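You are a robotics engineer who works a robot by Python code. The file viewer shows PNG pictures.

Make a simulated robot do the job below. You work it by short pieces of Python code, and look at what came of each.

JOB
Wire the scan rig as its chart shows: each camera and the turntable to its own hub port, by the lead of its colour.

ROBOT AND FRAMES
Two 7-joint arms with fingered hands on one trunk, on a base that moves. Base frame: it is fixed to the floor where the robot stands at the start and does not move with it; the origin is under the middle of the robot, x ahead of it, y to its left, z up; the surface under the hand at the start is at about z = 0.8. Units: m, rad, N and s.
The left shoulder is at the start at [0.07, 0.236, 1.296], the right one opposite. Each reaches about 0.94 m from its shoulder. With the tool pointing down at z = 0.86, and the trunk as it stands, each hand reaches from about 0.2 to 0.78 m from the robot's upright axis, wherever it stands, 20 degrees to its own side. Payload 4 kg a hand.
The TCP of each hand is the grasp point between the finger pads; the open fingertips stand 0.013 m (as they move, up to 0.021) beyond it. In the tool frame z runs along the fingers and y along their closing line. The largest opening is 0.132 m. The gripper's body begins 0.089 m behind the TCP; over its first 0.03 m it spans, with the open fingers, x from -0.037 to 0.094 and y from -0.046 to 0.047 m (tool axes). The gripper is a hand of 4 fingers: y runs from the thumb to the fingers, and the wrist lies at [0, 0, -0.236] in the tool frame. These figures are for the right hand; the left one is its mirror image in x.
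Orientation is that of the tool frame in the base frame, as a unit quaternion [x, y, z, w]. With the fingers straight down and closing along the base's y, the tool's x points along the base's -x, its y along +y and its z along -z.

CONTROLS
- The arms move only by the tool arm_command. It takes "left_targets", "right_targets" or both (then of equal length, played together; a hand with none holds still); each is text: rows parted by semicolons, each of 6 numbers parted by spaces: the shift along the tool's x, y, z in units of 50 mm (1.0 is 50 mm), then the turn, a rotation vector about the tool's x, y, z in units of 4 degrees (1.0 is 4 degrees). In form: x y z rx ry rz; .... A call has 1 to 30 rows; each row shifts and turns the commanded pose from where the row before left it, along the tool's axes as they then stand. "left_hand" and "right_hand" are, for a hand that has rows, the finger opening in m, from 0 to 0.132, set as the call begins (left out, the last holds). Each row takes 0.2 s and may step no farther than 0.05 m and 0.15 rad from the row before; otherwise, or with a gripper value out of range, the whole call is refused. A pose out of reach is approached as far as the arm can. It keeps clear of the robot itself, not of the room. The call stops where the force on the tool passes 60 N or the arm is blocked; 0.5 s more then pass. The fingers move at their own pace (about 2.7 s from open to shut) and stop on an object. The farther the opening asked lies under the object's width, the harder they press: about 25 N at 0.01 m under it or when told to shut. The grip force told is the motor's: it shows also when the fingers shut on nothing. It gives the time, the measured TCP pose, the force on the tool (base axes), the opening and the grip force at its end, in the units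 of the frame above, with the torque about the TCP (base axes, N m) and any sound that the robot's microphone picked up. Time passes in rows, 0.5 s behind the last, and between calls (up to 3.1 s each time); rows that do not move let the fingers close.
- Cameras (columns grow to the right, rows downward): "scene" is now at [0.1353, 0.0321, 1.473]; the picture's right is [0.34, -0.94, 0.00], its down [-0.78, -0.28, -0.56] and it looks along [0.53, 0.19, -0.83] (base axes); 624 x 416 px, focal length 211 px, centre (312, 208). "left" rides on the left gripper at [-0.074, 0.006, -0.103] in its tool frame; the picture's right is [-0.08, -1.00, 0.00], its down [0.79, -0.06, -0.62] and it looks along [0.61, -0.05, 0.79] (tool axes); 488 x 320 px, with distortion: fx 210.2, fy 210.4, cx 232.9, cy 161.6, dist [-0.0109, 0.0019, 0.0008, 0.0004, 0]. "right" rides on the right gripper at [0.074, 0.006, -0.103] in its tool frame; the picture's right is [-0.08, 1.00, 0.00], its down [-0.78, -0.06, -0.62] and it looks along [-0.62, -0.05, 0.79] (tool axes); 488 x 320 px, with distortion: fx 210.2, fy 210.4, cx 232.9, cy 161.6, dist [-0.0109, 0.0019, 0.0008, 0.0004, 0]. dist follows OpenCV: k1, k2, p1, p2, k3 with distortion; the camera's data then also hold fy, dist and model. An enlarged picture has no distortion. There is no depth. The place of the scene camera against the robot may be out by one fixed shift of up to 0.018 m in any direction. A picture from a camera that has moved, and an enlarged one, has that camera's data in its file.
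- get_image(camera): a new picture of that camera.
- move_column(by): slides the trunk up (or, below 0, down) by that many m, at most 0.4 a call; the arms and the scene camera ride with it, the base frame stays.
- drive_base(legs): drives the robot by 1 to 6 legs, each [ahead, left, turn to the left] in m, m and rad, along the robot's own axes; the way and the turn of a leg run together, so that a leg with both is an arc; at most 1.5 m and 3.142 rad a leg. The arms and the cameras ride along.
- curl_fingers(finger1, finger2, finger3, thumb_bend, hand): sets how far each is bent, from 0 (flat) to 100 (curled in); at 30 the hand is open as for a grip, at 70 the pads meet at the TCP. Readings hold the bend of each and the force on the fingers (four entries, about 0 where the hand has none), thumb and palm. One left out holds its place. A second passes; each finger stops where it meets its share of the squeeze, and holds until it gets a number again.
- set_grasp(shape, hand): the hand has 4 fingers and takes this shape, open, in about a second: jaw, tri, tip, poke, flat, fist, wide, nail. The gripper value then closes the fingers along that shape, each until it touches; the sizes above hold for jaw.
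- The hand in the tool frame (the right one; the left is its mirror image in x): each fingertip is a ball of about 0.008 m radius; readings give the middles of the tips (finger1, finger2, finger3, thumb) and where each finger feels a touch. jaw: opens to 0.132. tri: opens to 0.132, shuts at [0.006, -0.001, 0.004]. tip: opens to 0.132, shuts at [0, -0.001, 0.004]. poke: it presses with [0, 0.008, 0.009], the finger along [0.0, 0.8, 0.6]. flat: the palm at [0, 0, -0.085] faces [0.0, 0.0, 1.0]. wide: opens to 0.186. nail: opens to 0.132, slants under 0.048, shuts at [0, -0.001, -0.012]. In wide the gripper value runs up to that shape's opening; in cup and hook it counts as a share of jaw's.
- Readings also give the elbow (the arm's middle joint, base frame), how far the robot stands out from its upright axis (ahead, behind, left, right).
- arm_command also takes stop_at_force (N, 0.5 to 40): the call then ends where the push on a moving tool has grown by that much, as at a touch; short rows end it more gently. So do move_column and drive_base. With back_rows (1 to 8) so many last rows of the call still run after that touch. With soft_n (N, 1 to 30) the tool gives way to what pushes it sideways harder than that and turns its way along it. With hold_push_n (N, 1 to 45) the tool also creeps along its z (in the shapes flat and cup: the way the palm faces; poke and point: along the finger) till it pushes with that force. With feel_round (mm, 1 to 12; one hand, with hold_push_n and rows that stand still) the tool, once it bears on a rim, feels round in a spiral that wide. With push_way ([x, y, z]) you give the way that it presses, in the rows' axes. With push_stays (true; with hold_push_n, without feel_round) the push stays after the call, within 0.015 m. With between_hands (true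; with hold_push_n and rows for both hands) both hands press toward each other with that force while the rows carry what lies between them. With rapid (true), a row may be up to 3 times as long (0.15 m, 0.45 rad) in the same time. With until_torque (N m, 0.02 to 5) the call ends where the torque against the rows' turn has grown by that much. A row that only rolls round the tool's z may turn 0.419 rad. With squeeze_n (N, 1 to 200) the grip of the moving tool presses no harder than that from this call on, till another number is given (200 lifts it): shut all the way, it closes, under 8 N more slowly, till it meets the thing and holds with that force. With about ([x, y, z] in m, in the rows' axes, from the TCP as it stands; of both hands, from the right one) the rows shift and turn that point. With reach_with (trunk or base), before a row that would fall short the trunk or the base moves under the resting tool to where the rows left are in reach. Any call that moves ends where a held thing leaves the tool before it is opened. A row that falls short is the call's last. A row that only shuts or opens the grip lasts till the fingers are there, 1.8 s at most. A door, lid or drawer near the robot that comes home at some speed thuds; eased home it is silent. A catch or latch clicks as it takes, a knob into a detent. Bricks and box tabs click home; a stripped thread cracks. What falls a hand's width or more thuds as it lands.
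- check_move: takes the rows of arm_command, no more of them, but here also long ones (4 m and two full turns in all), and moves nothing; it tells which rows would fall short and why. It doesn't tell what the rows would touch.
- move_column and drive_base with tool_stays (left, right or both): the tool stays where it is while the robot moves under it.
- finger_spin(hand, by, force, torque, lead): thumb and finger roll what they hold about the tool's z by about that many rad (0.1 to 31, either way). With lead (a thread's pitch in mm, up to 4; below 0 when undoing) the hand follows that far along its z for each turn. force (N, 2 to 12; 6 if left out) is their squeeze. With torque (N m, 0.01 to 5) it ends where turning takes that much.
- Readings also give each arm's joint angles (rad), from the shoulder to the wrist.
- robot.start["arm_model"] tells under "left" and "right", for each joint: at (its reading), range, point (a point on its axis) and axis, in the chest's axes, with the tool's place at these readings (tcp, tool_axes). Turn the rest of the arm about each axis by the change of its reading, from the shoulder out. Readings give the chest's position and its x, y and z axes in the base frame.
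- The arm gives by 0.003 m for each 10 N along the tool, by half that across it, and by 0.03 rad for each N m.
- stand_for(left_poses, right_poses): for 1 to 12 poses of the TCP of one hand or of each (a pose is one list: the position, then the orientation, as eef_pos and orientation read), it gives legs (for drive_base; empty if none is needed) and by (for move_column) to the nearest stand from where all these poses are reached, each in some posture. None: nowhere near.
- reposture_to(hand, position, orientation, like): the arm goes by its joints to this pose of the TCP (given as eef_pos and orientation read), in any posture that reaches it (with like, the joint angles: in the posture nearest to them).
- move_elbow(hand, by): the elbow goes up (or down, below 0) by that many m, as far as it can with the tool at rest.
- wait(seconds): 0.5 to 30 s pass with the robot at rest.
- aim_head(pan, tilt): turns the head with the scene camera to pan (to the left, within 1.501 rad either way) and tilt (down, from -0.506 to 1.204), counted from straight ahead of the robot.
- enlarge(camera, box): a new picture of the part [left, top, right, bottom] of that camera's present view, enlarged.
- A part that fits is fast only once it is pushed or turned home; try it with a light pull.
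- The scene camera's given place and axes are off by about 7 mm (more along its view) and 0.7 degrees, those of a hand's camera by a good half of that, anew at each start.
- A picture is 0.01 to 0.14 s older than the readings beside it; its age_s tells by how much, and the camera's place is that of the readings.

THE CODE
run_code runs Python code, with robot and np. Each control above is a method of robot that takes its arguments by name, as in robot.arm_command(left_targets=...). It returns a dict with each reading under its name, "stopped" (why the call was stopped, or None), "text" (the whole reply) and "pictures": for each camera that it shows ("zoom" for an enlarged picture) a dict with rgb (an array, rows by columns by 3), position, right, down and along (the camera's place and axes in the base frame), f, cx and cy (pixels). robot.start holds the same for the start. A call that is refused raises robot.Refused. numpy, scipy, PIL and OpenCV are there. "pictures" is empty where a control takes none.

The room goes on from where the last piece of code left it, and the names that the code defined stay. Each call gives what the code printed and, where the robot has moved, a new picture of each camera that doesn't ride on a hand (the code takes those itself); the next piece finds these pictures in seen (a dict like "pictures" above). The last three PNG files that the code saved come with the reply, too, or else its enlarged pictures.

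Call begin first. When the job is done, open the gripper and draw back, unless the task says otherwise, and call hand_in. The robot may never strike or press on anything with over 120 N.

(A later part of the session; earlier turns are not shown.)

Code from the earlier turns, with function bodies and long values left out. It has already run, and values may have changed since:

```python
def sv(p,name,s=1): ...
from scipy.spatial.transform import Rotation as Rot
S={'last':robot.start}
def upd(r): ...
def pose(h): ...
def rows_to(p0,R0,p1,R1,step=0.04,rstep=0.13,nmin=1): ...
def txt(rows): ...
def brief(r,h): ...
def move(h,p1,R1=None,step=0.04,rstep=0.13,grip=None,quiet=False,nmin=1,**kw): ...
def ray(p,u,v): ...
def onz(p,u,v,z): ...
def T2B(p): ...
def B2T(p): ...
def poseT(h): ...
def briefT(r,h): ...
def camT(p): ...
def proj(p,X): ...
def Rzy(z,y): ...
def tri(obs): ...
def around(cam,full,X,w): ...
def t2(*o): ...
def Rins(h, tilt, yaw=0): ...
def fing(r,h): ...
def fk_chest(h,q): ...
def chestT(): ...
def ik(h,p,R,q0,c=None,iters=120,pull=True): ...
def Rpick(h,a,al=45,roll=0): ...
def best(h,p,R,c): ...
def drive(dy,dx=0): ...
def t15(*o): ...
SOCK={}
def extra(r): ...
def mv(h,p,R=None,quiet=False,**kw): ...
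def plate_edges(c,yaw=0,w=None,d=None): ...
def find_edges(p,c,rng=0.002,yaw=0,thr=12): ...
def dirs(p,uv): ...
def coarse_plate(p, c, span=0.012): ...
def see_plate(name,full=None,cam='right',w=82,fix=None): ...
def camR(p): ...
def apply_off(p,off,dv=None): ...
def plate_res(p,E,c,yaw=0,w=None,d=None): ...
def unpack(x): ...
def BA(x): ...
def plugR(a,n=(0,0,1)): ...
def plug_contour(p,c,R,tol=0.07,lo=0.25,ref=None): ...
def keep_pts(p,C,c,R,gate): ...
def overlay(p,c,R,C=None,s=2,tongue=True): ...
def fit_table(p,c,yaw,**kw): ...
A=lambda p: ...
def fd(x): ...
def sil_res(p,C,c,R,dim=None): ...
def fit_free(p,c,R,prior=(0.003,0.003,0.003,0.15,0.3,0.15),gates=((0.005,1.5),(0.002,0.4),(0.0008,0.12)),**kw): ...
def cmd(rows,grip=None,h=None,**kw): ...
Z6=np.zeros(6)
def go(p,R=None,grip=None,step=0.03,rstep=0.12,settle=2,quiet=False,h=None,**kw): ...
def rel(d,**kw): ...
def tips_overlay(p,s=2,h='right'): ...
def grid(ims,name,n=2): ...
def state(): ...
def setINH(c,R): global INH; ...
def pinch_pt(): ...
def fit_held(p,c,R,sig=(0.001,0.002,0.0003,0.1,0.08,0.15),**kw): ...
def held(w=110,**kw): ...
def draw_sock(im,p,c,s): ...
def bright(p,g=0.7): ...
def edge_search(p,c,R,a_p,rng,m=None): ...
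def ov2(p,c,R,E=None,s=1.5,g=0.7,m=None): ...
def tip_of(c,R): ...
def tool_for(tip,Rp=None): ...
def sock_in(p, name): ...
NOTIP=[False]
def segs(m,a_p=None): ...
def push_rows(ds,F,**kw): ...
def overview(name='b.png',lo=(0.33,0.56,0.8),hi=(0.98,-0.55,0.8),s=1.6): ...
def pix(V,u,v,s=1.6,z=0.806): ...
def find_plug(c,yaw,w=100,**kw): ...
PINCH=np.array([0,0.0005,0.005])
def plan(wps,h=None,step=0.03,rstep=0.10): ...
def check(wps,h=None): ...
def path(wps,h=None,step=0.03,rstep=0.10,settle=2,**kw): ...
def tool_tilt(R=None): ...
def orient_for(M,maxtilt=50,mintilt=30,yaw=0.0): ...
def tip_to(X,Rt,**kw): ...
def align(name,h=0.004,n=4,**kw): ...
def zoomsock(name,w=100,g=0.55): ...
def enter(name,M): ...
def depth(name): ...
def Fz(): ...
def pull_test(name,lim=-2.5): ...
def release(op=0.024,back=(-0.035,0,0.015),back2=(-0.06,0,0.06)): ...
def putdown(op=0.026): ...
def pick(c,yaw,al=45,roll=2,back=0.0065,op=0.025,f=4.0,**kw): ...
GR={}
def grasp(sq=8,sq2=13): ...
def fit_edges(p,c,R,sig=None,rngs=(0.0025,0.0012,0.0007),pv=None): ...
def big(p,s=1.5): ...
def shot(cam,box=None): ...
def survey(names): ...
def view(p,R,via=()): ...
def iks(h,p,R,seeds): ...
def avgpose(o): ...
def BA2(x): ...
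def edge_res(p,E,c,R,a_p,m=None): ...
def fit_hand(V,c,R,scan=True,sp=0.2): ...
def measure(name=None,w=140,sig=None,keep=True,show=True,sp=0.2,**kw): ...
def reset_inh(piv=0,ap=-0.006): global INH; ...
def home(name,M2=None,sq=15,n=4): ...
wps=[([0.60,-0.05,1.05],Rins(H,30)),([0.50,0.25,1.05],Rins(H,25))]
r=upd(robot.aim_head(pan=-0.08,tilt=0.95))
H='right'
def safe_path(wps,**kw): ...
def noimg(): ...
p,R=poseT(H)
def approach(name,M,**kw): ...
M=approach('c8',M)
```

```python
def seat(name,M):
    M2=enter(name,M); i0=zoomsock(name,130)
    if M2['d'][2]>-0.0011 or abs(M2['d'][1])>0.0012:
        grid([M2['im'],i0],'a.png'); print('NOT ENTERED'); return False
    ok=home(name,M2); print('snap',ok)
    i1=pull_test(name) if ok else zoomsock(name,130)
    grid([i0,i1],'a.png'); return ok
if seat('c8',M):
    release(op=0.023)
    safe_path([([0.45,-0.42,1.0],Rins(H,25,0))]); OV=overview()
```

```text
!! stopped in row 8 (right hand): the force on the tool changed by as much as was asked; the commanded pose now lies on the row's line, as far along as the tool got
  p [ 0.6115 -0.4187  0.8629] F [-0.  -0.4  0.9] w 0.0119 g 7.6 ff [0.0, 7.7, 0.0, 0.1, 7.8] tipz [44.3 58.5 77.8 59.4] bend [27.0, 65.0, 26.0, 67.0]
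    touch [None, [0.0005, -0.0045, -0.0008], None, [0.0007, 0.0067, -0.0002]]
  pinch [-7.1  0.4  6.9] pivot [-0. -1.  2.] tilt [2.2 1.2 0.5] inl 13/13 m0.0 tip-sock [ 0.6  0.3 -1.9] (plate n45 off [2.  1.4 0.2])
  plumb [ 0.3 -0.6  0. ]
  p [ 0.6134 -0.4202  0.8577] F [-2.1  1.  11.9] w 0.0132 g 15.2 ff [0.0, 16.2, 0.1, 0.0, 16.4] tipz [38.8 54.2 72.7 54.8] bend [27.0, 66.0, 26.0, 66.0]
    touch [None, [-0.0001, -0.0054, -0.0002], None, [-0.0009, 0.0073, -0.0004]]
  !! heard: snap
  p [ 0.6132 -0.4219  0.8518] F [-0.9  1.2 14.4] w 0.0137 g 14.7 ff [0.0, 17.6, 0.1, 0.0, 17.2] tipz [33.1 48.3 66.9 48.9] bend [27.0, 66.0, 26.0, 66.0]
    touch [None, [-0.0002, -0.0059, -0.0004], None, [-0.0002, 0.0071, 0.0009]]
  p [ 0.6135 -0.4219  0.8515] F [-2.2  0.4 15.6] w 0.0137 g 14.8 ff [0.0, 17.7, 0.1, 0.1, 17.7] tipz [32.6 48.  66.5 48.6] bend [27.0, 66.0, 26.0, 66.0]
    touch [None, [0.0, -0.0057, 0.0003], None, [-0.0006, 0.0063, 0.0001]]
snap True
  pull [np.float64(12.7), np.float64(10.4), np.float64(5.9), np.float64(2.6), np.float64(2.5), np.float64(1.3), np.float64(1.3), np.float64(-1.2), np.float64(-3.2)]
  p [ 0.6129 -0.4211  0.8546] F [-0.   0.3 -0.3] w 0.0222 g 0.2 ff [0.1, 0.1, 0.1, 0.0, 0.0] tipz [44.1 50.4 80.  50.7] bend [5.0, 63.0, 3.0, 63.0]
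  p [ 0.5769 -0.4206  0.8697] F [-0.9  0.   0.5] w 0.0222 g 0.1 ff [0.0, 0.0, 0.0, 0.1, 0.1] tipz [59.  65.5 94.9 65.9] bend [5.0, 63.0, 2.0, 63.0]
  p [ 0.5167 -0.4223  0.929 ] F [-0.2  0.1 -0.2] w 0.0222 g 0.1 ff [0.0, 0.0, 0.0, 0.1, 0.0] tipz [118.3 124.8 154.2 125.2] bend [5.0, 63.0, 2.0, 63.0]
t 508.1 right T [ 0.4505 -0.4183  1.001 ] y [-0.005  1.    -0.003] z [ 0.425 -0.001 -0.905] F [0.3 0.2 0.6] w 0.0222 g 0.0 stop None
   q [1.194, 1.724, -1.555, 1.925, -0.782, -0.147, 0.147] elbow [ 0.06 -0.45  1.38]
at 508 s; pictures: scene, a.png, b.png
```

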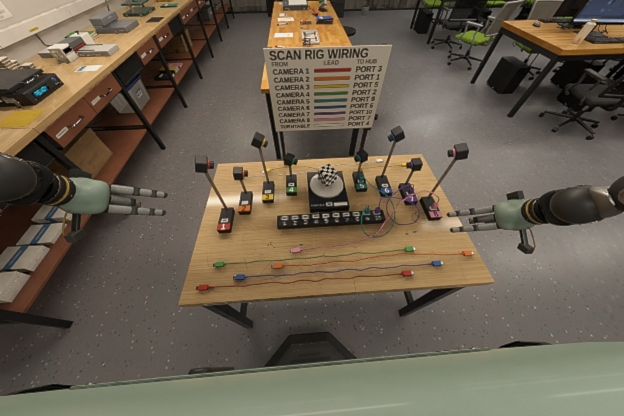

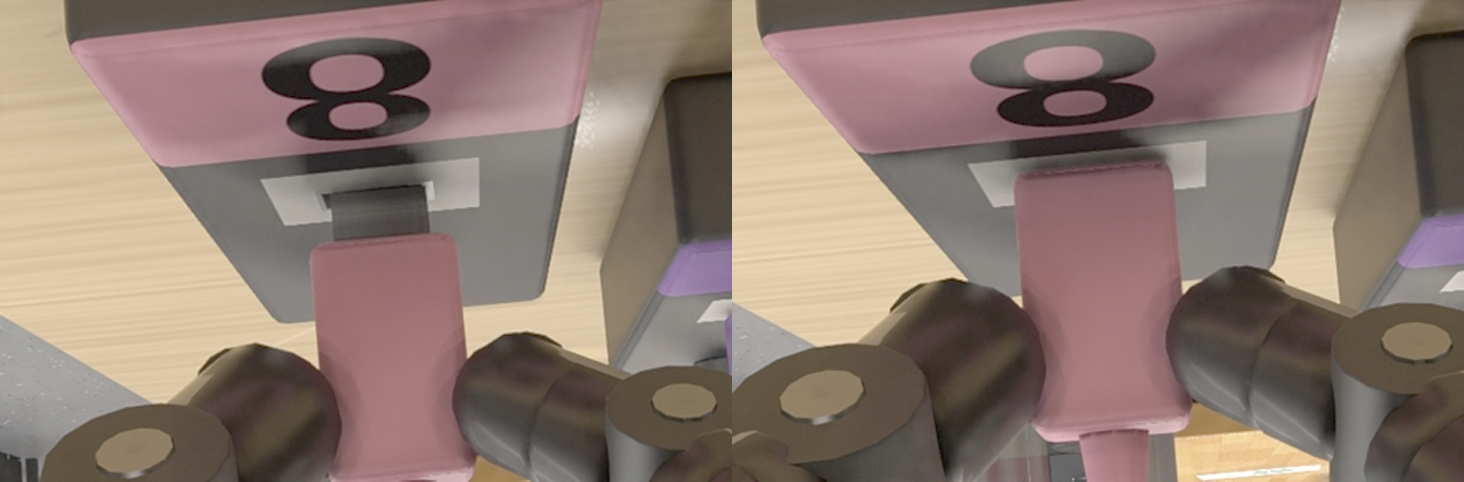

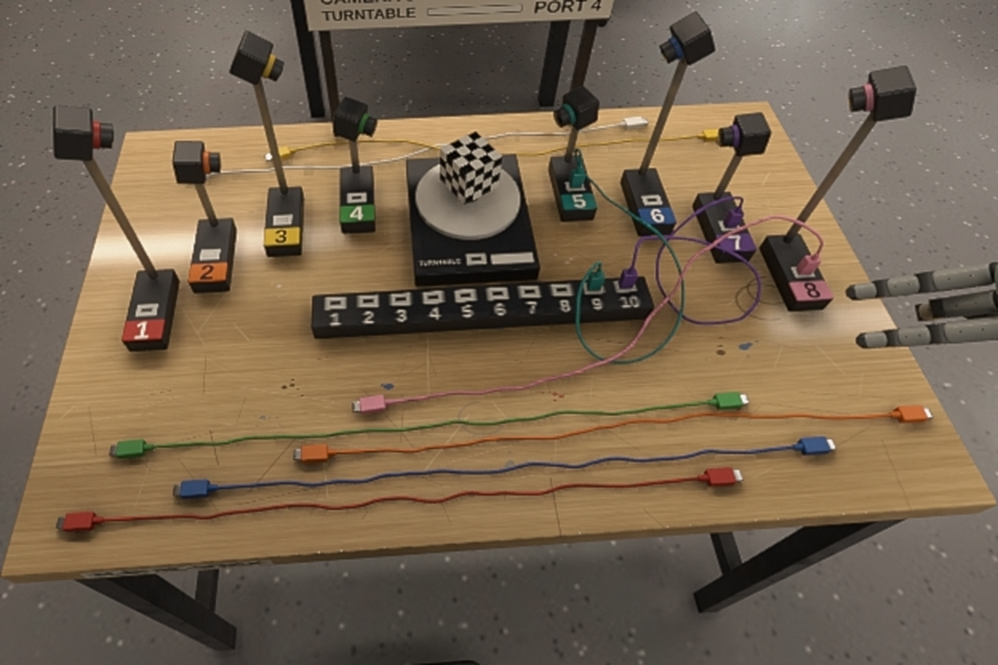

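```python
def pick(c,yaw,al=45,roll=2,back=0.0065,op=0.025,f=4.0,flip=False,**kw):
    def look(c,yaw,w):
        c,Rp,V,K,rms=find_plug(c,yaw,w=w,**kw)
        if rms>(0.6 if flip else 0.25) or len(K)<(8 if flip else 14): grid([ov2(V,c,Rp,K)],'a.png',1); raise RuntimeError('bad fit %.2f'%rms)
        a=Rp.apply([1,0,0]); Rg=Rpick(H,-a if flip else a,al,roll); tgt=c-back*a; tgt[2]=0.8112
        return c,Rp,V,K,np.arctan2(a[1],a[0]),Rg,tgt
    c,Rp,V,K,yaw,Rg,tgt=look(c,yaw,100 if pinch_pt()[2]>0.85 else 120); print('plug',c,'yaw %.1f'%np.rad2deg(yaw))
    if pinch_pt()[2]>0.835:
        go(tgt-Rg.apply(PINCH)+[0,0,0.018],Rg,step=0.015,grip=op,quiet=True,stop_at_force=4)
        if S['last']['stopped']: state(); raise RuntimeError('touch on the way down')
        c,Rp,V,K,yaw,Rg,tgt=look(c,yaw,120)
    go(tgt-Rg.apply(PINCH)+[0,0,0.004],Rg,step=0.005,settle=3,grip=op,quiet=True,stop_at_force=4)
    for k in range(3):
        c,Rp,V,K,yaw,Rg,tgt=look(c,yaw,125); e=tgt-pinch_pt(); e[2]=0
        if np.linalg.norm(e)<0.0011: break
        rel(e,step=0.003,settle=3,quiet=True)
    r=rel([0,0,-0.008],step=0.001,settle=0,stop_at_force=f,quiet=True); state()
    return c,Rp,V,K
cg=pix(OV,371,404); print(cg)
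safe_path([([0.47,-0.2,1.0],Rins(H,15,20)),([0.48,0.0,0.98],Rins(H,0,70)),([cg[0],cg[1],0.88],Rpick(H,[0,-1],0,0))])
full=shot(H); c,Rp,V,K,rms=find_plug(cg,np.pi/2,w=130,tol=0.05); print(c,rms); grid([big(full),ov2(V,c,Rp,K)],'a.png')
```

```text
[0.479  0.1593 0.806 ]
t 513.7 right T [0.4788 0.1612 0.8824] y [-1.     0.002  0.004] z [-0.004  0.002 -1.   ] F [-0.8  0.6  0.6] w 0.0221 g 0.1 stop None
   q [1.426, 0.033, -1.993, 1.398, -1.121, -0.072, -0.178] elbow [ 0.41 -0.09  1.32]
[0.4797 0.1566 0.806 ] 0.1281118523903776
at 514 s; pictures: scene, a.png
```

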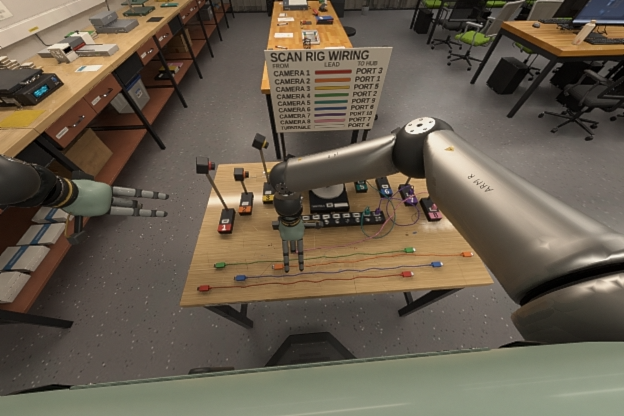

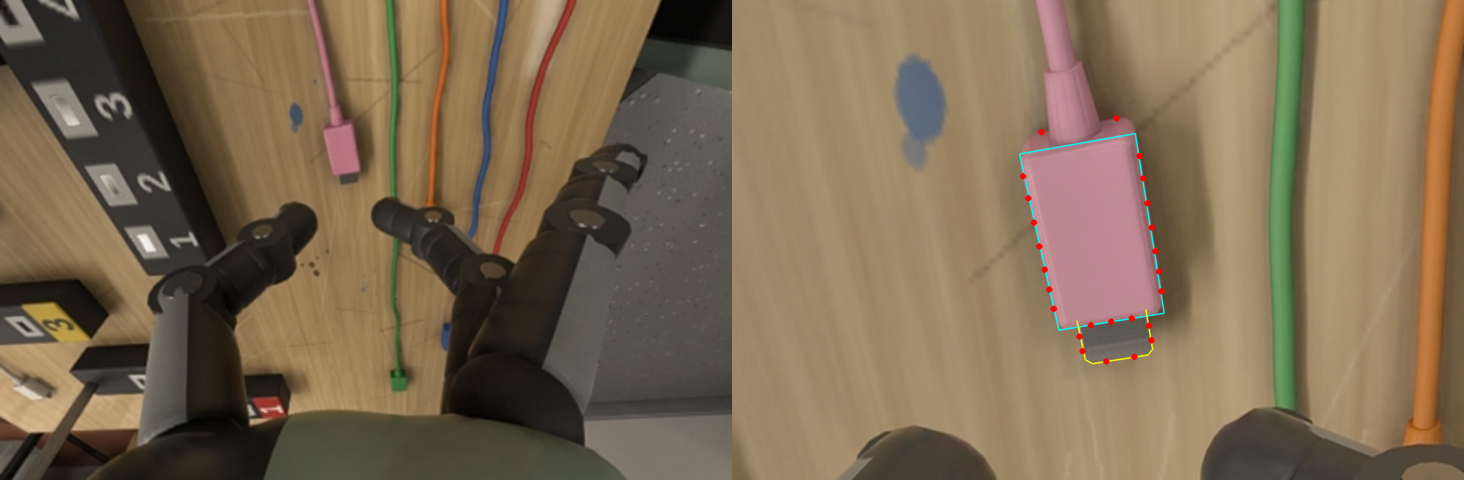

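```python
def turn_plug(GP,newc,newyaw,via=None):
    c,Rp=GP[0],GP[1]; a=Rp.apply([1,0,0]); yaw=np.arctan2(a[1],a[0]); dpsi=(newyaw-yaw+np.pi)%(2*np.pi)-np.pi
    p0,R0=poseT(H); loc=p0-c
    cmd([Z6]*6,grip=0.0,squeeze_n=7); state()
    Rz=Rot.from_rotvec([0,0,dpsi]); R1=Rz*R0; p1=np.r_[newc[:2],c[2]]+Rz.apply(loc)
    wps=[(p0+[0,0,0.012],R0)]
    if via is not None: wps.append((p1+np.r_[via,0.012],R1))
    wps.append((p1+[0,0,0.004],R1)); path(wps,step=0.01,rstep=0.08); state()
    rel([0,0,-0.006],step=0.001,settle=0,stop_at_force=2.5,quiet=True)
    cmd([Z6]*5,grip=0.026); rel([0,0,0.05],step=0.015,quiet=True)
GP=pick(c,np.pi/2,al=0,roll=0,back=0.002,flip=True,tol=0.05)
turn_plug(GP,np.array([0.482,0.135]),np.deg2rad(55),via=[-0.02,-0.03])
full=shot(H); c,Rp,V,K,rms=find_plug([0.482,0.135],np.deg2rad(58),w=130,tol=0.05); a=Rp.apply([1,0,0]); print(c,np.rad2deg(np.arctan2(a[1],a[0])),rms); grid([big(full),ov2(V,c,Rp,K)],'a.png')
Rg=Rpick(H,a,45,2); pg=c-0.0065*a; pg[2]=0.8112; pg=pg-Rg.apply(PINCH); print(pg+Rg.apply([[0.023,0.103,-0.012],[-0.023,0.103,-0.012],[0,-0.023,0.004]]))
```

```text
plug [0.4797 0.1567 0.806 ] yaw 94.8
  !! stopped in row 7 (right hand): the force on the tool changed by as much as was asked; the commanded pose now lies on the row's line, as far along as the tool got
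  p [0.4817 0.1541 0.8143] F [ 0.7 -0.4  0.3] w 0.0236 g 0.1 ff [0.0, 0.0, 0.1, 0.1, 0.0] tipz [21.7  8.9 23.4  9.5] bend [5.0, 62.0, 2.0, 63.0]
  p [0.4821 0.1537 0.8142] F [-0.   0.2 -0.5] w 0.0149 g 7.2 ff [0.0, 6.3, 0.0, 0.1, 6.3] tipz [10.   8.4 11.9 10.8] bend [25.0, 66.0, 18.0, 65.0]
    touch [None, [0.0, -0.0054, 0.0001], None, [0.001, 0.0072, -0.0003]]
t 526.4 right T [0.4825 0.1329 0.8188] y [-0.817  0.576 -0.004] z [ 0.004 -0.001 -1.   ] F [-0.3  0.3 -1. ] w 0.0149 g 7.7 stop None
   q [1.241, 0.093, -1.916, 1.276, -1.114, -0.215, 0.244] elbow [ 0.4  -0.11  1.26]
  p [0.4825 0.1329 0.8188] F [-0.3  0.3 -1. ] w 0.0149 g 7.7 ff [0.1, 6.2, 0.0, 0.0, 6.2] tipz [14.2 12.9 17.3 15.5] bend [27.0, 66.0, 17.0, 65.0]
    touch [None, [-0.0002, -0.0055, 0.0006], None, [0.0, 0.0072, 0.0002]]
  !! stopped in row 7 (right hand): the force on the tool changed by as much as was asked; the commanded pose now lies on the row's line, as far along as the tool got
[0.483  0.1347 0.806 ] 57.24960948587137 0.04692085190528307
[[0.5671 0.078  0.843 ]
 [0.5504 0.05   0.8105]
 [0.4593 0.1414 0.8111]]
at 532 s; pictures: scene, a.png
```

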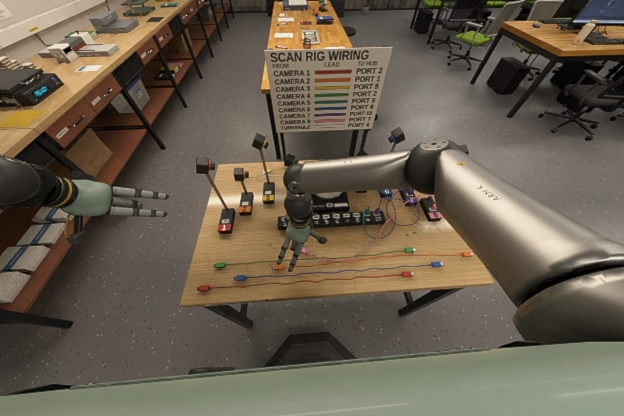

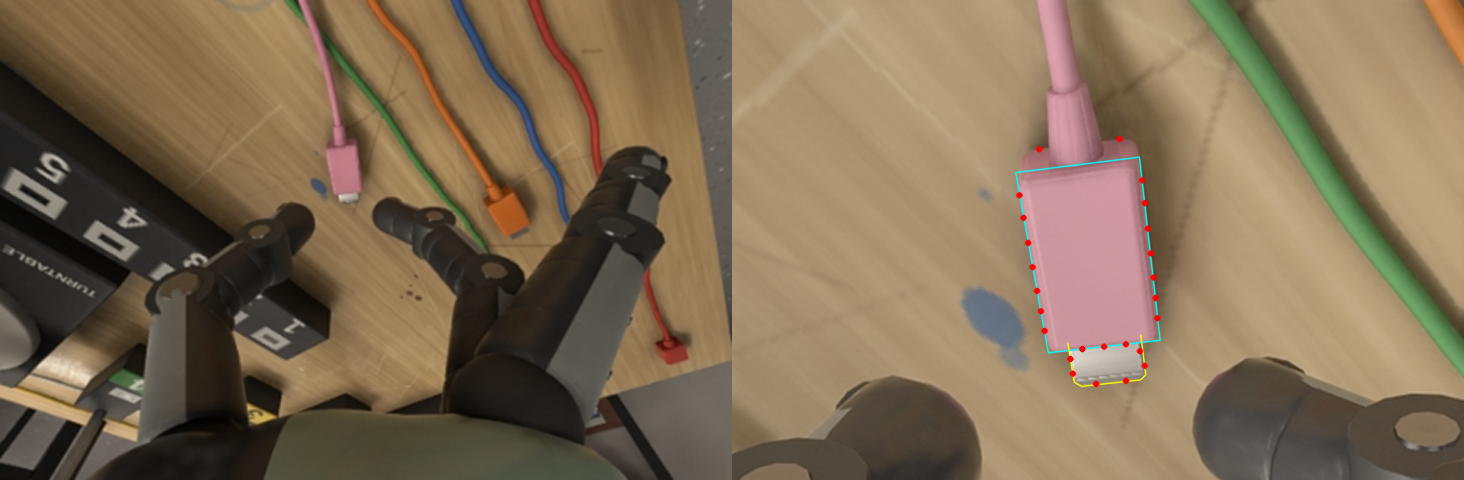

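```python
noimg()
safe_path([([0.48,0.11,0.94],Rins(H,0,30)),([0.48,0.10,0.94],Rins(H,10,-40)),([0.475,0.12,0.90],Rpick(H,a,45,2))])
GP=pick(c,np.arctan2(a[1],a[0]),roll=1.8,tol=0.05)
M=grasp(); grid([M['im']],'a.png',1); print(S['last']['right_joint angles'])
```

```text
t 540.2 right T [0.4748 0.1193 0.9003] y [ 0.844 -0.535  0.035] z [ 0.398  0.581 -0.71 ] F [-0.6  0.6  0.4] w 0.0241 g 0.1 stop None
   q [0.916, 0.787, -1.695, 1.943, -0.225, -0.485, 2.66] elbow [ 0.28 -0.33  1.22]
plug [0.4836 0.1345 0.806 ] yaw 57.5
  !! stopped in row 9 (right hand): the force on the tool changed by as much as was asked; the commanded pose now lies on the row's line, as far along as the tool got
  p [0.4773 0.1241 0.8159] F [0.2 0.4 0.2] w 0.0243 g 0.1 ff [0.0, 0.0, 0.0, 0.0, 0.2] tipz [43.2 13.1 10.5 12.9] bend [0.0, 62.0, 1.0, 62.0]
  pinch before closing [-7.  -0.4  6.4] rms 0.03
  p [0.4767 0.1243 0.8159] F [ 0.7 -2.1  4.1] w 0.0153 g 7.4 ff [0.0, 6.9, 4.3, 0.1, 7.0] tipz [32.8 12.5  4.5 13.2] bend [26.0, 67.0, 14.0, 65.0]
    touch [None, [0.0, -0.0061, -0.0004], [-0.0032, 0.0003, 0.0037], [-0.0003, 0.0071, 0.0011]]
  p [0.4768 0.1245 0.8376] F [-0.1 -0.3  0.1] w 0.0151 g 5.3 ff [0.0, 4.9, 0.1, 0.0, 5.0] tipz [52.8 34.4 21.3 35.5] bend [26.0, 67.0, 25.0, 65.0]
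    touch [None, [-0.001, -0.0052, 0.0002], None, [-0.0004, 0.0084, 0.0009]]
  pinch [-7.1 -1.5  6.3] pivot [1. 0. 2.] tilt [ 91.2 -53.3 -91.1] inl 19/19 m4.7
  rel. table [ 0.9 -0.5  2.2]
[0.824, 0.703, -1.73, 1.759, -0.094, -0.407, 2.56]
at 552 s; pictures: scene, a.png
```

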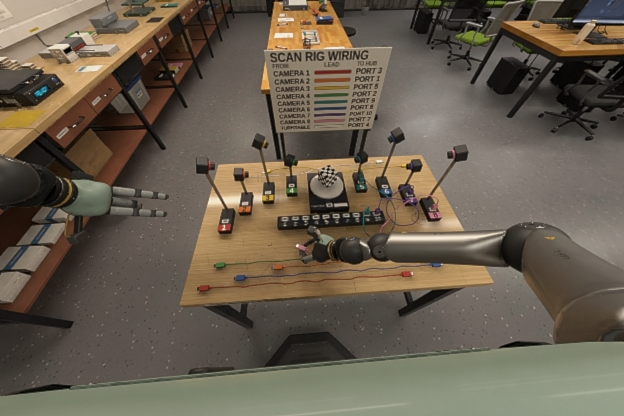

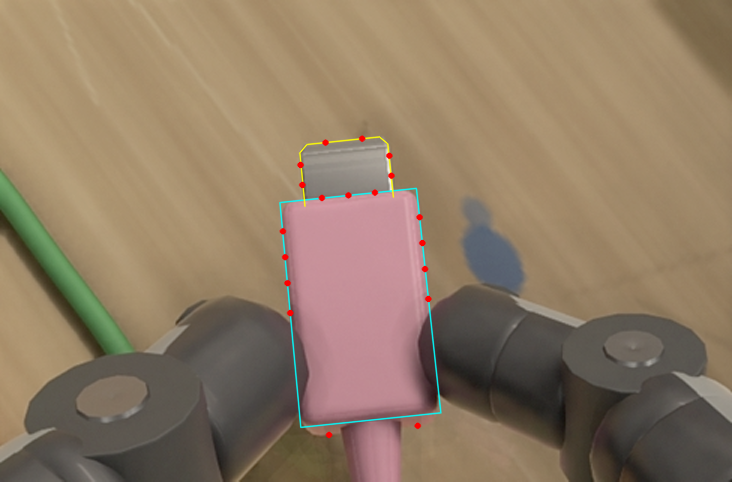

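```python
p,R=poseT(H)
safe_path([(p+[0.005,-0.01,0.09],R),([0.54,0.04,1.0],Rins(H,25,-20)),([0.585,-0.05,0.99],Rins(H,42,0)),([0.585,-0.052,0.905],Rins(H,47,0))])
M=measure('p7')
M=approach('p7',M); state(); grid([M['im'],big(M['full'])],'a.png')
```

```text
t 560.0 right T [ 0.5853 -0.051   0.905 ] y [ 0.002  1.    -0.001] z [ 0.732 -0.002 -0.681] F [ 0.3 -0.4  0.2] w 0.0143 g 5.5 stop None
   q [1.408, 0.695, -2.248, 1.901, -0.194, -1.028, 0.679] elbow [ 0.35 -0.31  1.31]
  pinch [-7.3 -1.5  6.5] pivot [-0. -3.  2.] tilt [ 1.6 -1.   1.7] inl 18/19 m3.1 tip-sock [-18.7   0.1  40.1] (plate n0 off [0. 0. 0.])
  p [ 0.6007 -0.0531  0.8781] F [0.4 0.4 0.1] w 0.0144 g 6.3 ff [0.1, 5.4, 0.0, 0.1, 5.4] tipz [60.8 74.7 94.8 75.3] bend [26.0, 67.0, 26.0, 65.0]
    touch [None, [-0.0004, -0.006, 0.0008], None, [0.0002, 0.0067, 0.0009]]
  pinch [-7.2 -1.4  6.3] pivot [ 1. -3.  2.] tilt [ 2.7  0.  -0.3] inl 19/19 m3.1 tip-sock [-3.6 -1.  13.1] (plate n52 off [0.7 0.2 0.3])
  pinch [-6.6 -1.5  7.1] pivot [ -1. -10.   2.] tilt [ 1.  -7.7 -0.2] inl 16/19 m1.3 tip-sock [-2.8  1.1  3. ] (plate n52 off [ 1.9  0.2 -0.2])
  pinch [-7.7 -1.6  6.1] pivot [-0.  0.  1.] tilt [ 1.4  5.  -0.1] inl 17/19 m1.4 tip-sock [ 4.1 -0.4  4. ] (plate n52 off [ 0.8  0.8 -0.4])
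  pinch [-7.3 -1.3  6.2] pivot [ 1. -2.  2.] tilt [2.3 2.1 0.5] inl 16/19 m1.1 tip-sock [-0.8 -1.4  3.3] (plate n52 off [3.2 1.3 0.3])
  pinch [-6.9 -1.5  6.9] pivot [-0. -7.  2.] tilt [ 1.1 -2.6  0.1] inl 16/19 m2.0 tip-sock [-2.2  0.4  4.1] (plate n52 off [1.1 0.3 0.3])
  tool tilt 49.9
  p [ 0.6031 -0.0515  0.8689] F [-0.1 -1.1 -0.9] w 0.0144 g 5.7 ff [0.0, 5.4, 0.0, 0.1, 5.3] tipz [50.7 65.5 85.5 66.3] bend [26.0, 67.0, 26.0, 65.0]
    touch [None, [-0.0012, -0.0058, 0.0005], None, [-0.0004, 0.0069, 0.0007]]
at 566 s; pictures: scene, a.png
```

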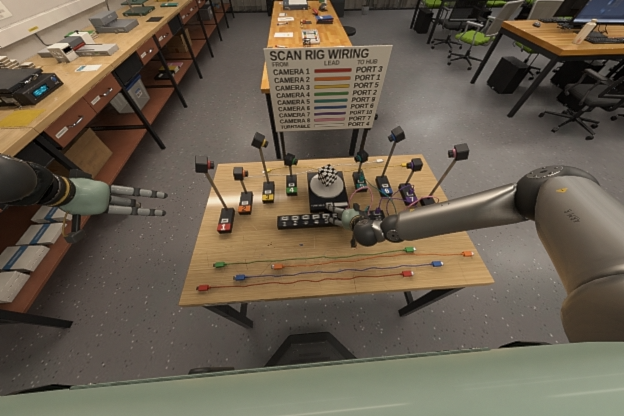

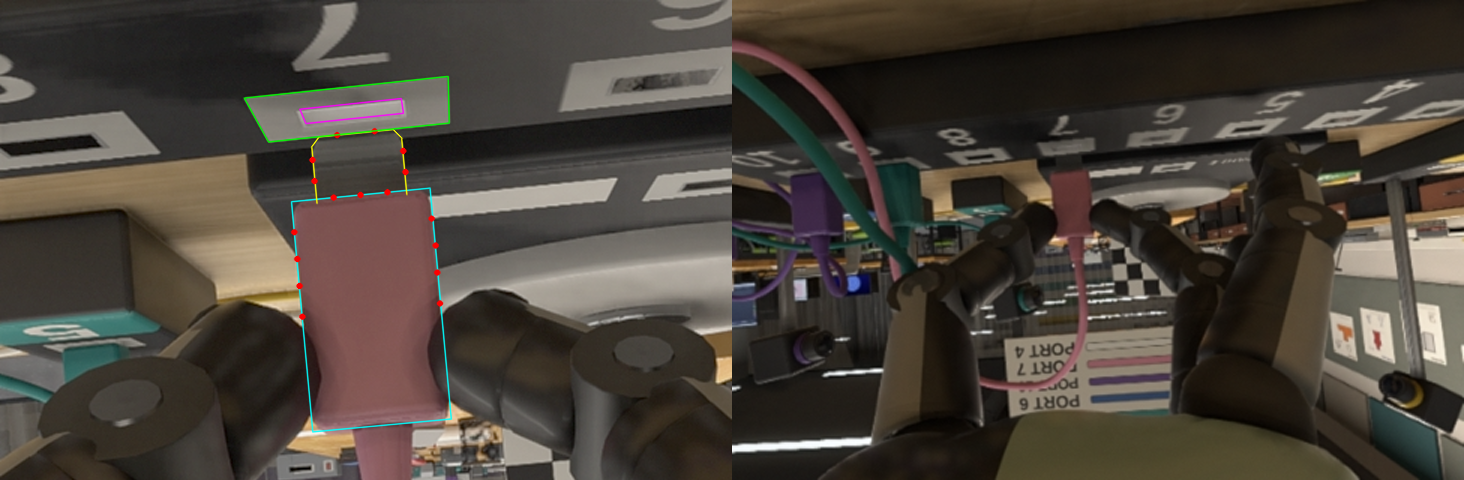

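```python
def align(name,h=0.004,n=4,first=True,**kw):
    NOTIP[0]=False; M=measure(name,sp=0.1 if first else 0.015)
    for k in range(n):
        Rt=orient_for(M,**kw) if k<2 else poseT(H)[1]
        r=tip_to(M['sock']+[0,0,h],Rt,step=0.006,rstep=0.04,settle=3)
        M=measure(name,sp=0.015)
        if abs(M['d'][0])<0.001 and abs(M['d'][1])<0.0007 and abs(M['tilt'][2])<2: break
    print('  tool tilt %.1f'%tool_tilt()); return M
reset_inh(-3,-0.0072); M=align('p7',first=False)
if seat('p7',M):
    release(op=0.023)
    safe_path([([0.45,-0.15,1.02],Rins(H,20,0)),([0.45,-0.45,1.05],Rins(H,20,0))]); OV=overview()
```

```text
pinch [-7.3 -1.4  6.2] pivot [ 0. -3.  2.] tilt [1.6 1.7 0.4] inl 17/19 m26.2 tip-sock [-0.5  0.2  4.2] (plate n52 off [1.1 0.3 0.3])
  pinch [-7.  -1.4  6.1] pivot [-0. -5.  2.] tilt [ 1.9 -2.1  0.3] inl 17/19 m14.5 tip-sock [-0.9 -0.   4. ] (plate n52 off [ 1.5  0.3 -0.3])
  tool tilt 48.2
  !! stopped in row 8 (right hand): the force on the tool changed by as much as was asked; the commanded pose now lies on the row's line, as far along as the tool got
  p [ 0.6053 -0.0511  0.8635] F [-0.1  0.5  1.1] w 0.0139 g 9.1 ff [0.0, 8.0, 0.0, 0.0, 8.2] tipz [45.8 60.4 79.7 60.8] bend [26.0, 67.0, 26.0, 65.0]
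    touch [None, [0.0003, -0.0038, 0.0], None, [0.0007, 0.007, 0.0011]]
  pinch [-7.  -1.4  6. ] pivot [ 1. -4.  2.] tilt [ 2.8 -1.4  0.9] inl 13/13 m0.0 tip-sock [ 0.2  0.1 -2. ] (plate n45 off [0.5 0.5 0.8])
  plumb [-1.7 -0.5  0. ]
  p [ 0.6053 -0.05    0.8566] F [-1.5  0.3 12.3] w 0.0139 g 14.9 ff [0.0, 15.1, 0.1, 0.1, 15.6] tipz [38.7 53.6 72.9 54. ] bend [26.0, 67.0, 26.0, 65.0]
    touch [None, [0.0006, -0.0051, -0.0001], None, [0.0001, 0.0048, 0.0008]]
  !! heard: snap
  p [ 0.6045 -0.0519  0.8547] F [-1.1 -2.3 14.6] w 0.0139 g 14.8 ff [2.2, 14.6, 0.0, 0.0, 16.4] tipz [37.3 51.7 71.4 52. ] bend [25.0, 67.0, 26.0, 65.0]
    touch [[0.0054, 0.0019, 0.0054], [0.0007, -0.0045, 0.0009], None, [-0.0005, 0.0051, 0.001]]
  p [ 0.6045 -0.052   0.8545] F [-0.9 -2.6 16.2] w 0.0139 g 14.8 ff [2.8, 14.7, 0.0, 0.0, 16.6] tipz [37.3 51.6 71.5 51.8] bend [25.0, 67.0, 26.0, 65.0]
    touch [[0.0054, 0.0031, 0.0045], [0.0008, -0.0047, 0.0001], None, [-0.0002, 0.0056, 0.0005]]
snap True
  pull [np.float64(12.9), np.float64(8.2), np.float64(3.1), np.float64(3.1), np.float64(2.4), np.float64(2.2), np.float64(0.5), np.float64(-1.0), np.float64(-2.9)]
  p [ 0.6046 -0.0515  0.8552] F [ 0.2 -0.3 -0.2] w 0.0243 g 0.0 ff [0.0, 0.0, 0.1, 0.0, 0.0] tipz [46.6 52.6 83.2 52.3] bend [5.0, 63.0, 0.0, 63.0]
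  p [ 0.5685 -0.0524  0.871 ] F [-0.7  0.5 -0.2] w 0.0243 g 0.0 ff [0.1, 0.0, 0.0, 0.1, 0.0] tipz [62.4 68.4 99.  68.1] bend [5.0, 63.0, 0.0, 63.0]
  p [ 0.5094 -0.0513  0.9311] F [-0.8  1.4 -0.2] w 0.0243 g 0.0 ff [0.1, 0.0, 0.1, 0.1, 0.0] tipz [122.5 128.5 159.1 128.2] bend [5.0, 63.0, 0.0, 63.0]
t 594.7 right T [ 0.4483 -0.4495  1.0497] y [ 0.002  1.    -0.004] z [ 0.343 -0.004 -0.939] F [0.2 0.1 0. ] w 0.0241 g 0.0 stop None
   q [1.314, 1.707, -1.452, 1.824, -1.084, -0.049, 0.119] elbow [ 0.06 -0.46  1.39]
at 595 s; pictures: scene, a.png, b.png
```

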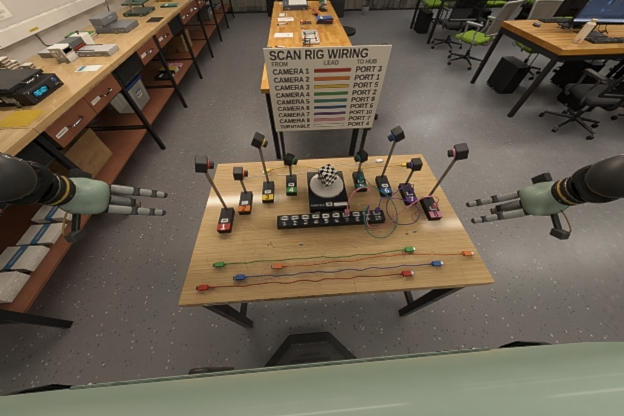

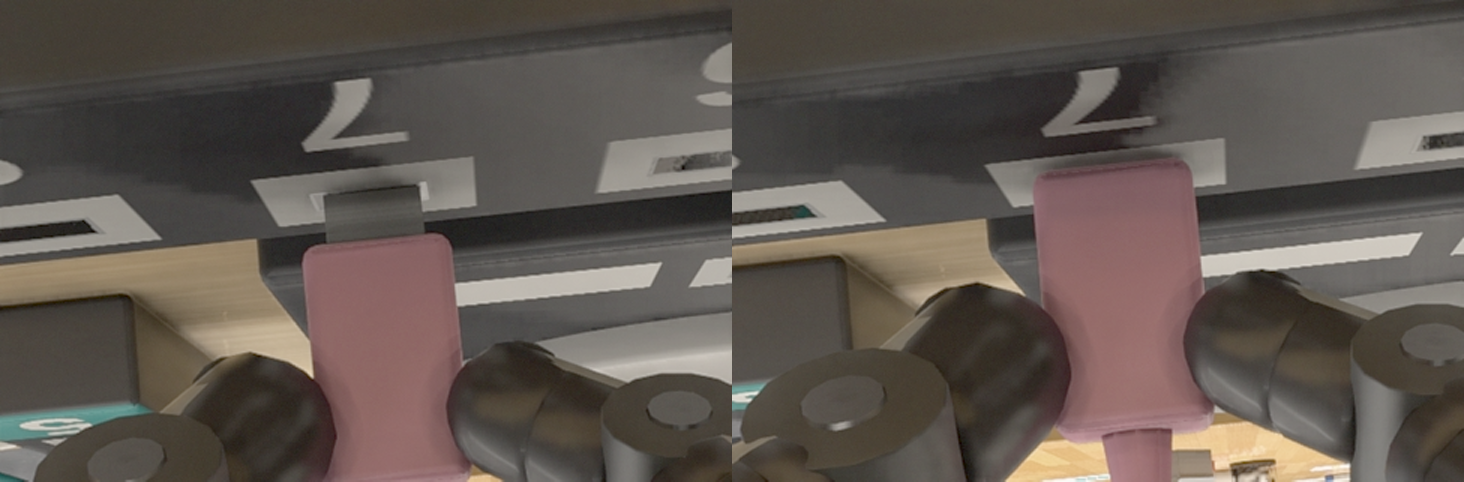

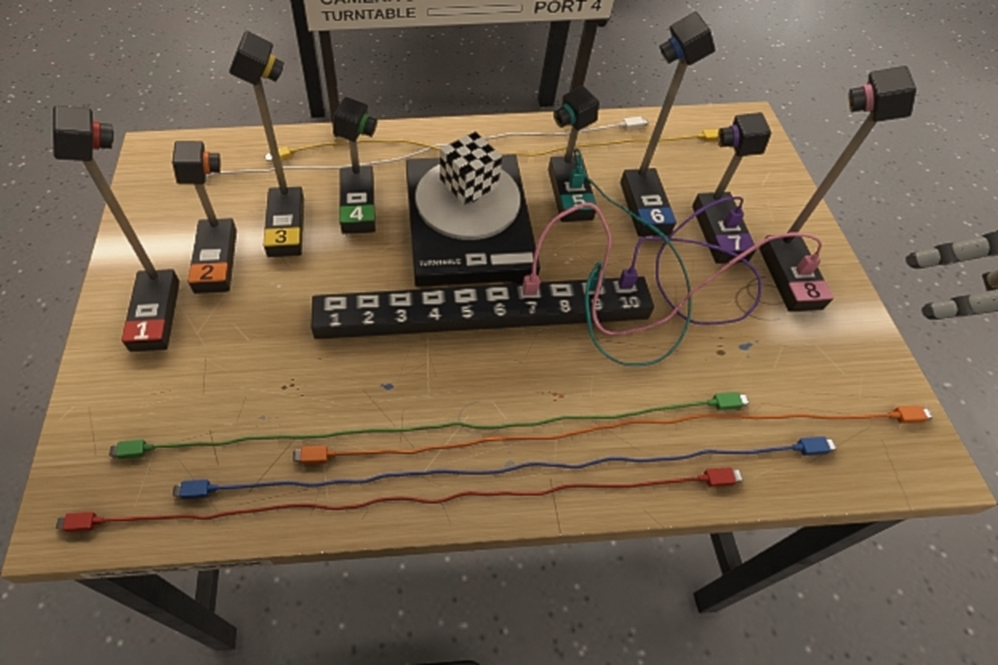

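```python
noimg(); cg=pix(OV,815,445); print(cg)
safe_path([([0.42,-0.40,0.97],Rins(H,15,-10)),([0.393,-0.345,0.90],Rpick(H,[0,-1],53,0))])
GP=pick(cg,-np.pi/2,al=53,roll=0.5)
M=grasp(); grid([M['im']],'a.png',1); print(S['last']['right_joint angles'])
```

```text
[ 0.3918 -0.3579  0.806 ]
right hand would fall short: row 7 (row 7: joint 3, 5 at its end (1 is at the shoulder); short by 0.005 m and 0.105 rad; another posture of the arm reaches the last pose; with reach_with the robot looks for a place from which the rows are in reach)
right fingertips at the last pose, as now bent (base frame): [[0.378, -0.262, 0.9
Traceback (most recent call last):
  File "code86", line 3, in <module>
    safe_path([([0.42,-0.40,0.97],Rins(H,15,-10)),([0.393,-0.345,0.90],Rpick(H,[0,-1],53,0))])
    ~~~~~~~~~^^^^^^^^^^^^^^^^^^^^^^^^^^^^^^^^^^^^^^^^^^^^^^^^^^^^^^^^^^^^^^^^^^^^^^^^^^^^^^^^^
  File "code78", line 6, in safe_path
    if 'fall short' in r['text']: print(r['text'][:330]); raise RuntimeError('out of reach')
                                                          ^^^^^^^^^^^^^^^^^^^^^^^^^^^^^^^^^^
RuntimeError: out of reach
at 595 s; pictures: scene, a.png
```

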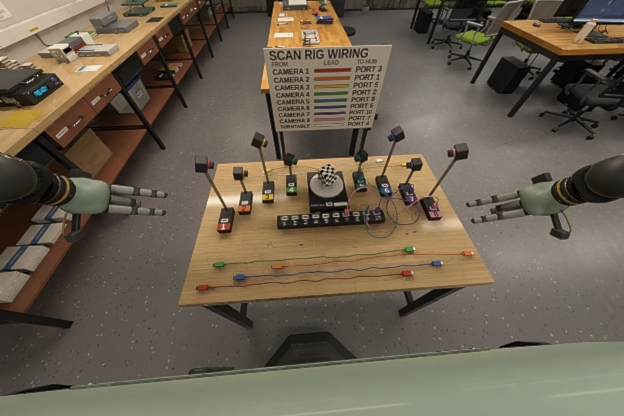

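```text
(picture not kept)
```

```python
drive(0.15)
safe_path([([0.42,-0.36,0.97],Rins(H,15,-10)),([0.393,-0.345,0.90],Rpick(H,[0,-1],53,0))])
GP=pick(cg,-np.pi/2,al=53,roll=0.5)
M=grasp(); grid([M['im']],'a.png',1); print(S['last']['right_joint angles'])
```

```text
base [-0.0079  0.28    0.    ] 0.28 None
t 602.2 right T [ 0.3927 -0.3448  0.8997] y [-1.    -0.004  0.003] z [ 0.001 -0.8   -0.6  ] F [0.2 0.  0.6] w 0.0241 g 0.0 stop None
   q [1.272, 1.012, -2.1, 1.545, -1.461, -0.874, -0.679] elbow [ 0.26 -0.23  1.3 ]
plug [ 0.3941 -0.3512  0.806 ] yaw -89.7
  !! stopped in row 9 (right hand): the force on the tool changed by as much as was asked; the commanded pose now lies on the row's line, as far along as the tool got
  p [ 0.3964 -0.3402  0.8132] F [0.1 0.1 0.1] w 0.0262 g 0.1 ff [0.0, 0.0, 0.1, 0.0, 0.0] tipz [37.1  9.2  3.7 10.6] bend [5.0, 62.0, 0.0, 62.0]
  pinch before closing [-7.1  1.2  4.2] rms 0.10
  p [ 0.396  -0.3388  0.8133] F [-0.9  0.5  0.9] w 0.0159 g 7.4 ff [0.0, 6.6, 1.7, 0.0, 6.6] tipz [30.2 10.  -3.2 10.6] bend [18.0, 66.0, 14.0, 65.0]
    touch [None, [0.0, -0.006, -0.0005], [-0.0041, -0.013, -0.0089], [0.0009, 0.0071, -0.0008]]
  p [ 0.3961 -0.34    0.8333] F [-0.6 -0.  -0.9] w 0.015 g 12.7 ff [0.0, 11.1, 0.0, 0.0, 11.0] tipz [49.9 30.2 15.5 30.6] bend [18.0, 66.0, 16.0, 66.0]
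    touch [None, [-0.0005, -0.0048, -0.0007], None, [-0.0005, 0.0073, -0.0005]]
  pinch [-7.7 -0.4  6.2] pivot [-0. -0.  1.] tilt [-69.9 -68.9  70.1] inl 19/19 m5.7
  rel. table [ 0.  -0.1  0.6]
[1.133, 0.895, -2.105, 1.351, -1.279, -0.853, -0.771]
at 614 s; pictures: scene, a.png
```

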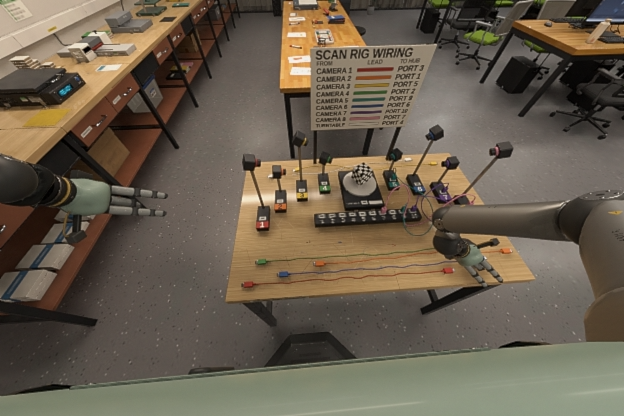

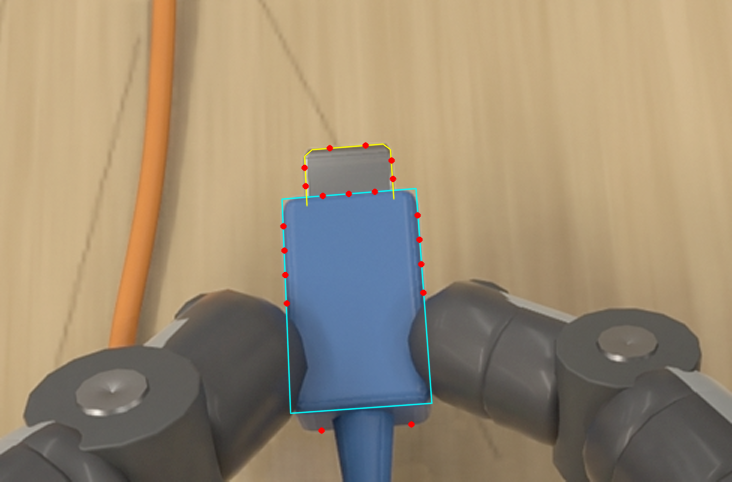

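```python
GR['n']=0.005
p,R=poseT(H)
safe_path([(p+[0.005,0,0.08],R),([0.47,-0.30,0.98],Rins(H,15,-30)),([0.55,-0.20,1.02],Rins(H,30,0))])
r=upd(robot.drive_base(legs=[[0.012,-0.15,-0.012]],tool_stays='right')); extra(r); print(B2T(r['robot x, y, heading'][:2]+[0]),r['robot x, y, heading'][2])
safe_path([([0.70,-0.25,1.0],Rins(H,38,0))]); M=measure('c6'); grid([M['im'],big(M['full'])],'a.png'); OV=overview()
```

```text
t 621.4 right T [ 0.5508 -0.1985  1.0191] y [ 0.001  1.    -0.005] z [ 0.502 -0.005 -0.865] F [ 0.2 -0.6  0. ] w 0.015 g 12.7 stop None
   q [1.459, 1.471, -1.738, 1.868, -0.805, -0.278, 0.298] elbow [ 0.13 -0.3   1.37]
[0.0115 0.1297 0.    ] 0.264
t 627.3 right T [ 0.7006 -0.249   0.9994] y [0.002 1.    0.003] z [ 0.614  0.001 -0.789] F [-0.1 -0.4 -0.5] w 0.015 g 13.0 stop None
   q [1.419, 1.045, -1.778, 1.593, -0.623, -0.393, 0.394] elbow [ 0.28 -0.39  1.35]
  pinch [-7.9 -0.4  5.2] pivot [0. 2. 2.] tilt [1.2 2.6 1.7] inl 15/19 m0.8 tip-sock [-49.6   5.  133.6] (plate n0 off [0. 0. 0.])
at 628 s; pictures: scene, a.png, b.png
```

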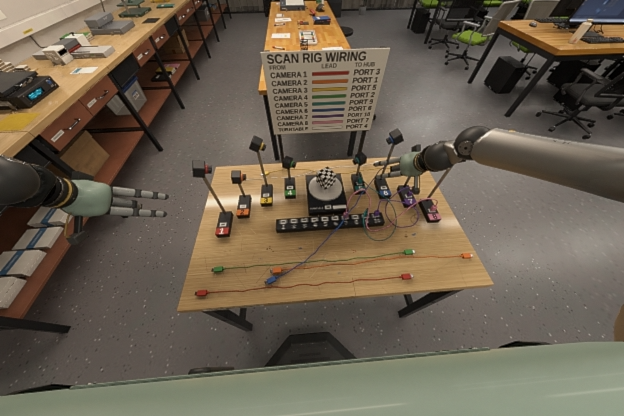

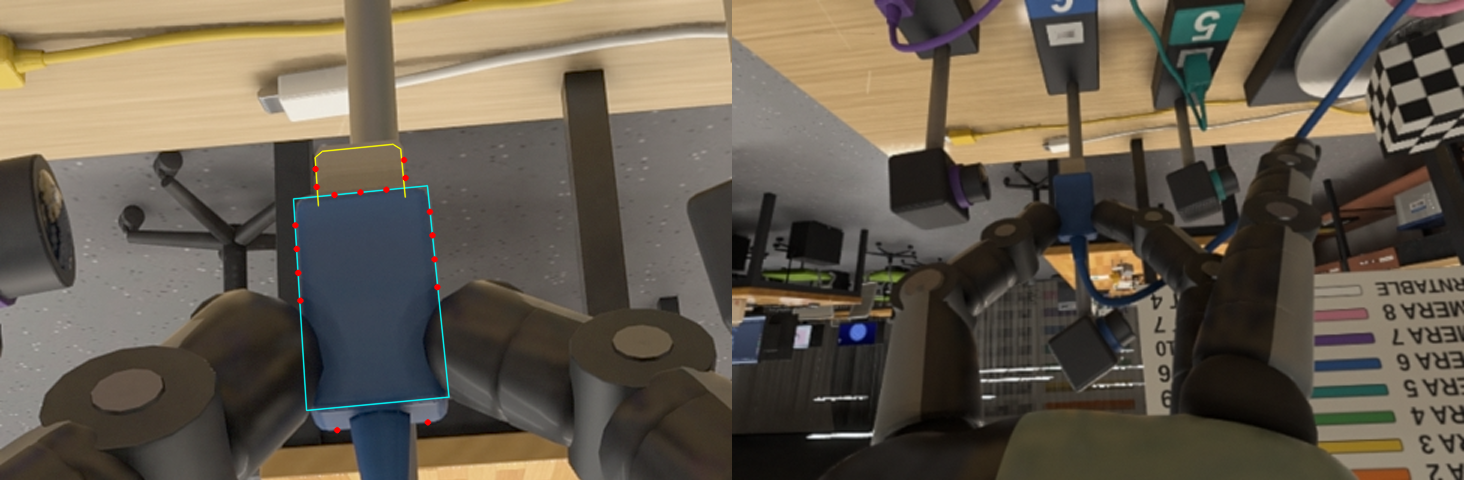

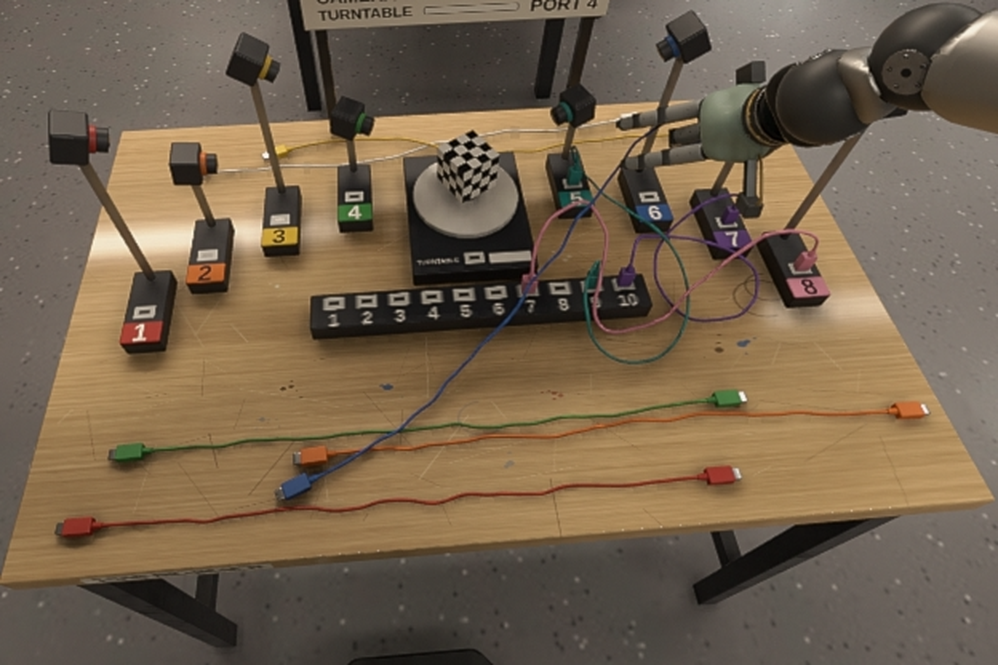

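```python
reset_inh(0,-0.0075)
r=go([0.722,-0.254,0.89],Rins(H,38),step=0.015,stop_at_force=4); state()
M=measure('c6',sp=0.1); grid([M['im'],big(M['full'])],'a.png')
```

```text
t 632.8 right T [ 0.7242 -0.2548  0.8918] y [0.002 1.    0.003] z [ 0.614  0.001 -0.789] F [0.6 0.  0.1] w 0.015 g 12.8 stop None
  p [ 0.7242 -0.2548  0.8918] F [0.6 0.  0.1] w 0.015 g 12.8 ff [0.0, 10.8, 0.1, 0.0, 10.9] tipz [ 75.7  87.1 106.7  88.5] bend [18.0, 67.0, 16.0, 66.0]
    touch [None, [-0.0011, -0.005, -0.0006], None, [0.0005, 0.0073, -0.0003]]
  pinch [-8.  -0.5  5.7] pivot [-1.  1.  1.] tilt [0.1 1.3 0.9] inl 16/19 m2.9 tip-sock [-29.2  -0.8  25.1] (plate n52 off [2.9 0.4 0.7])
at 633 s; pictures: scene, a.png
```

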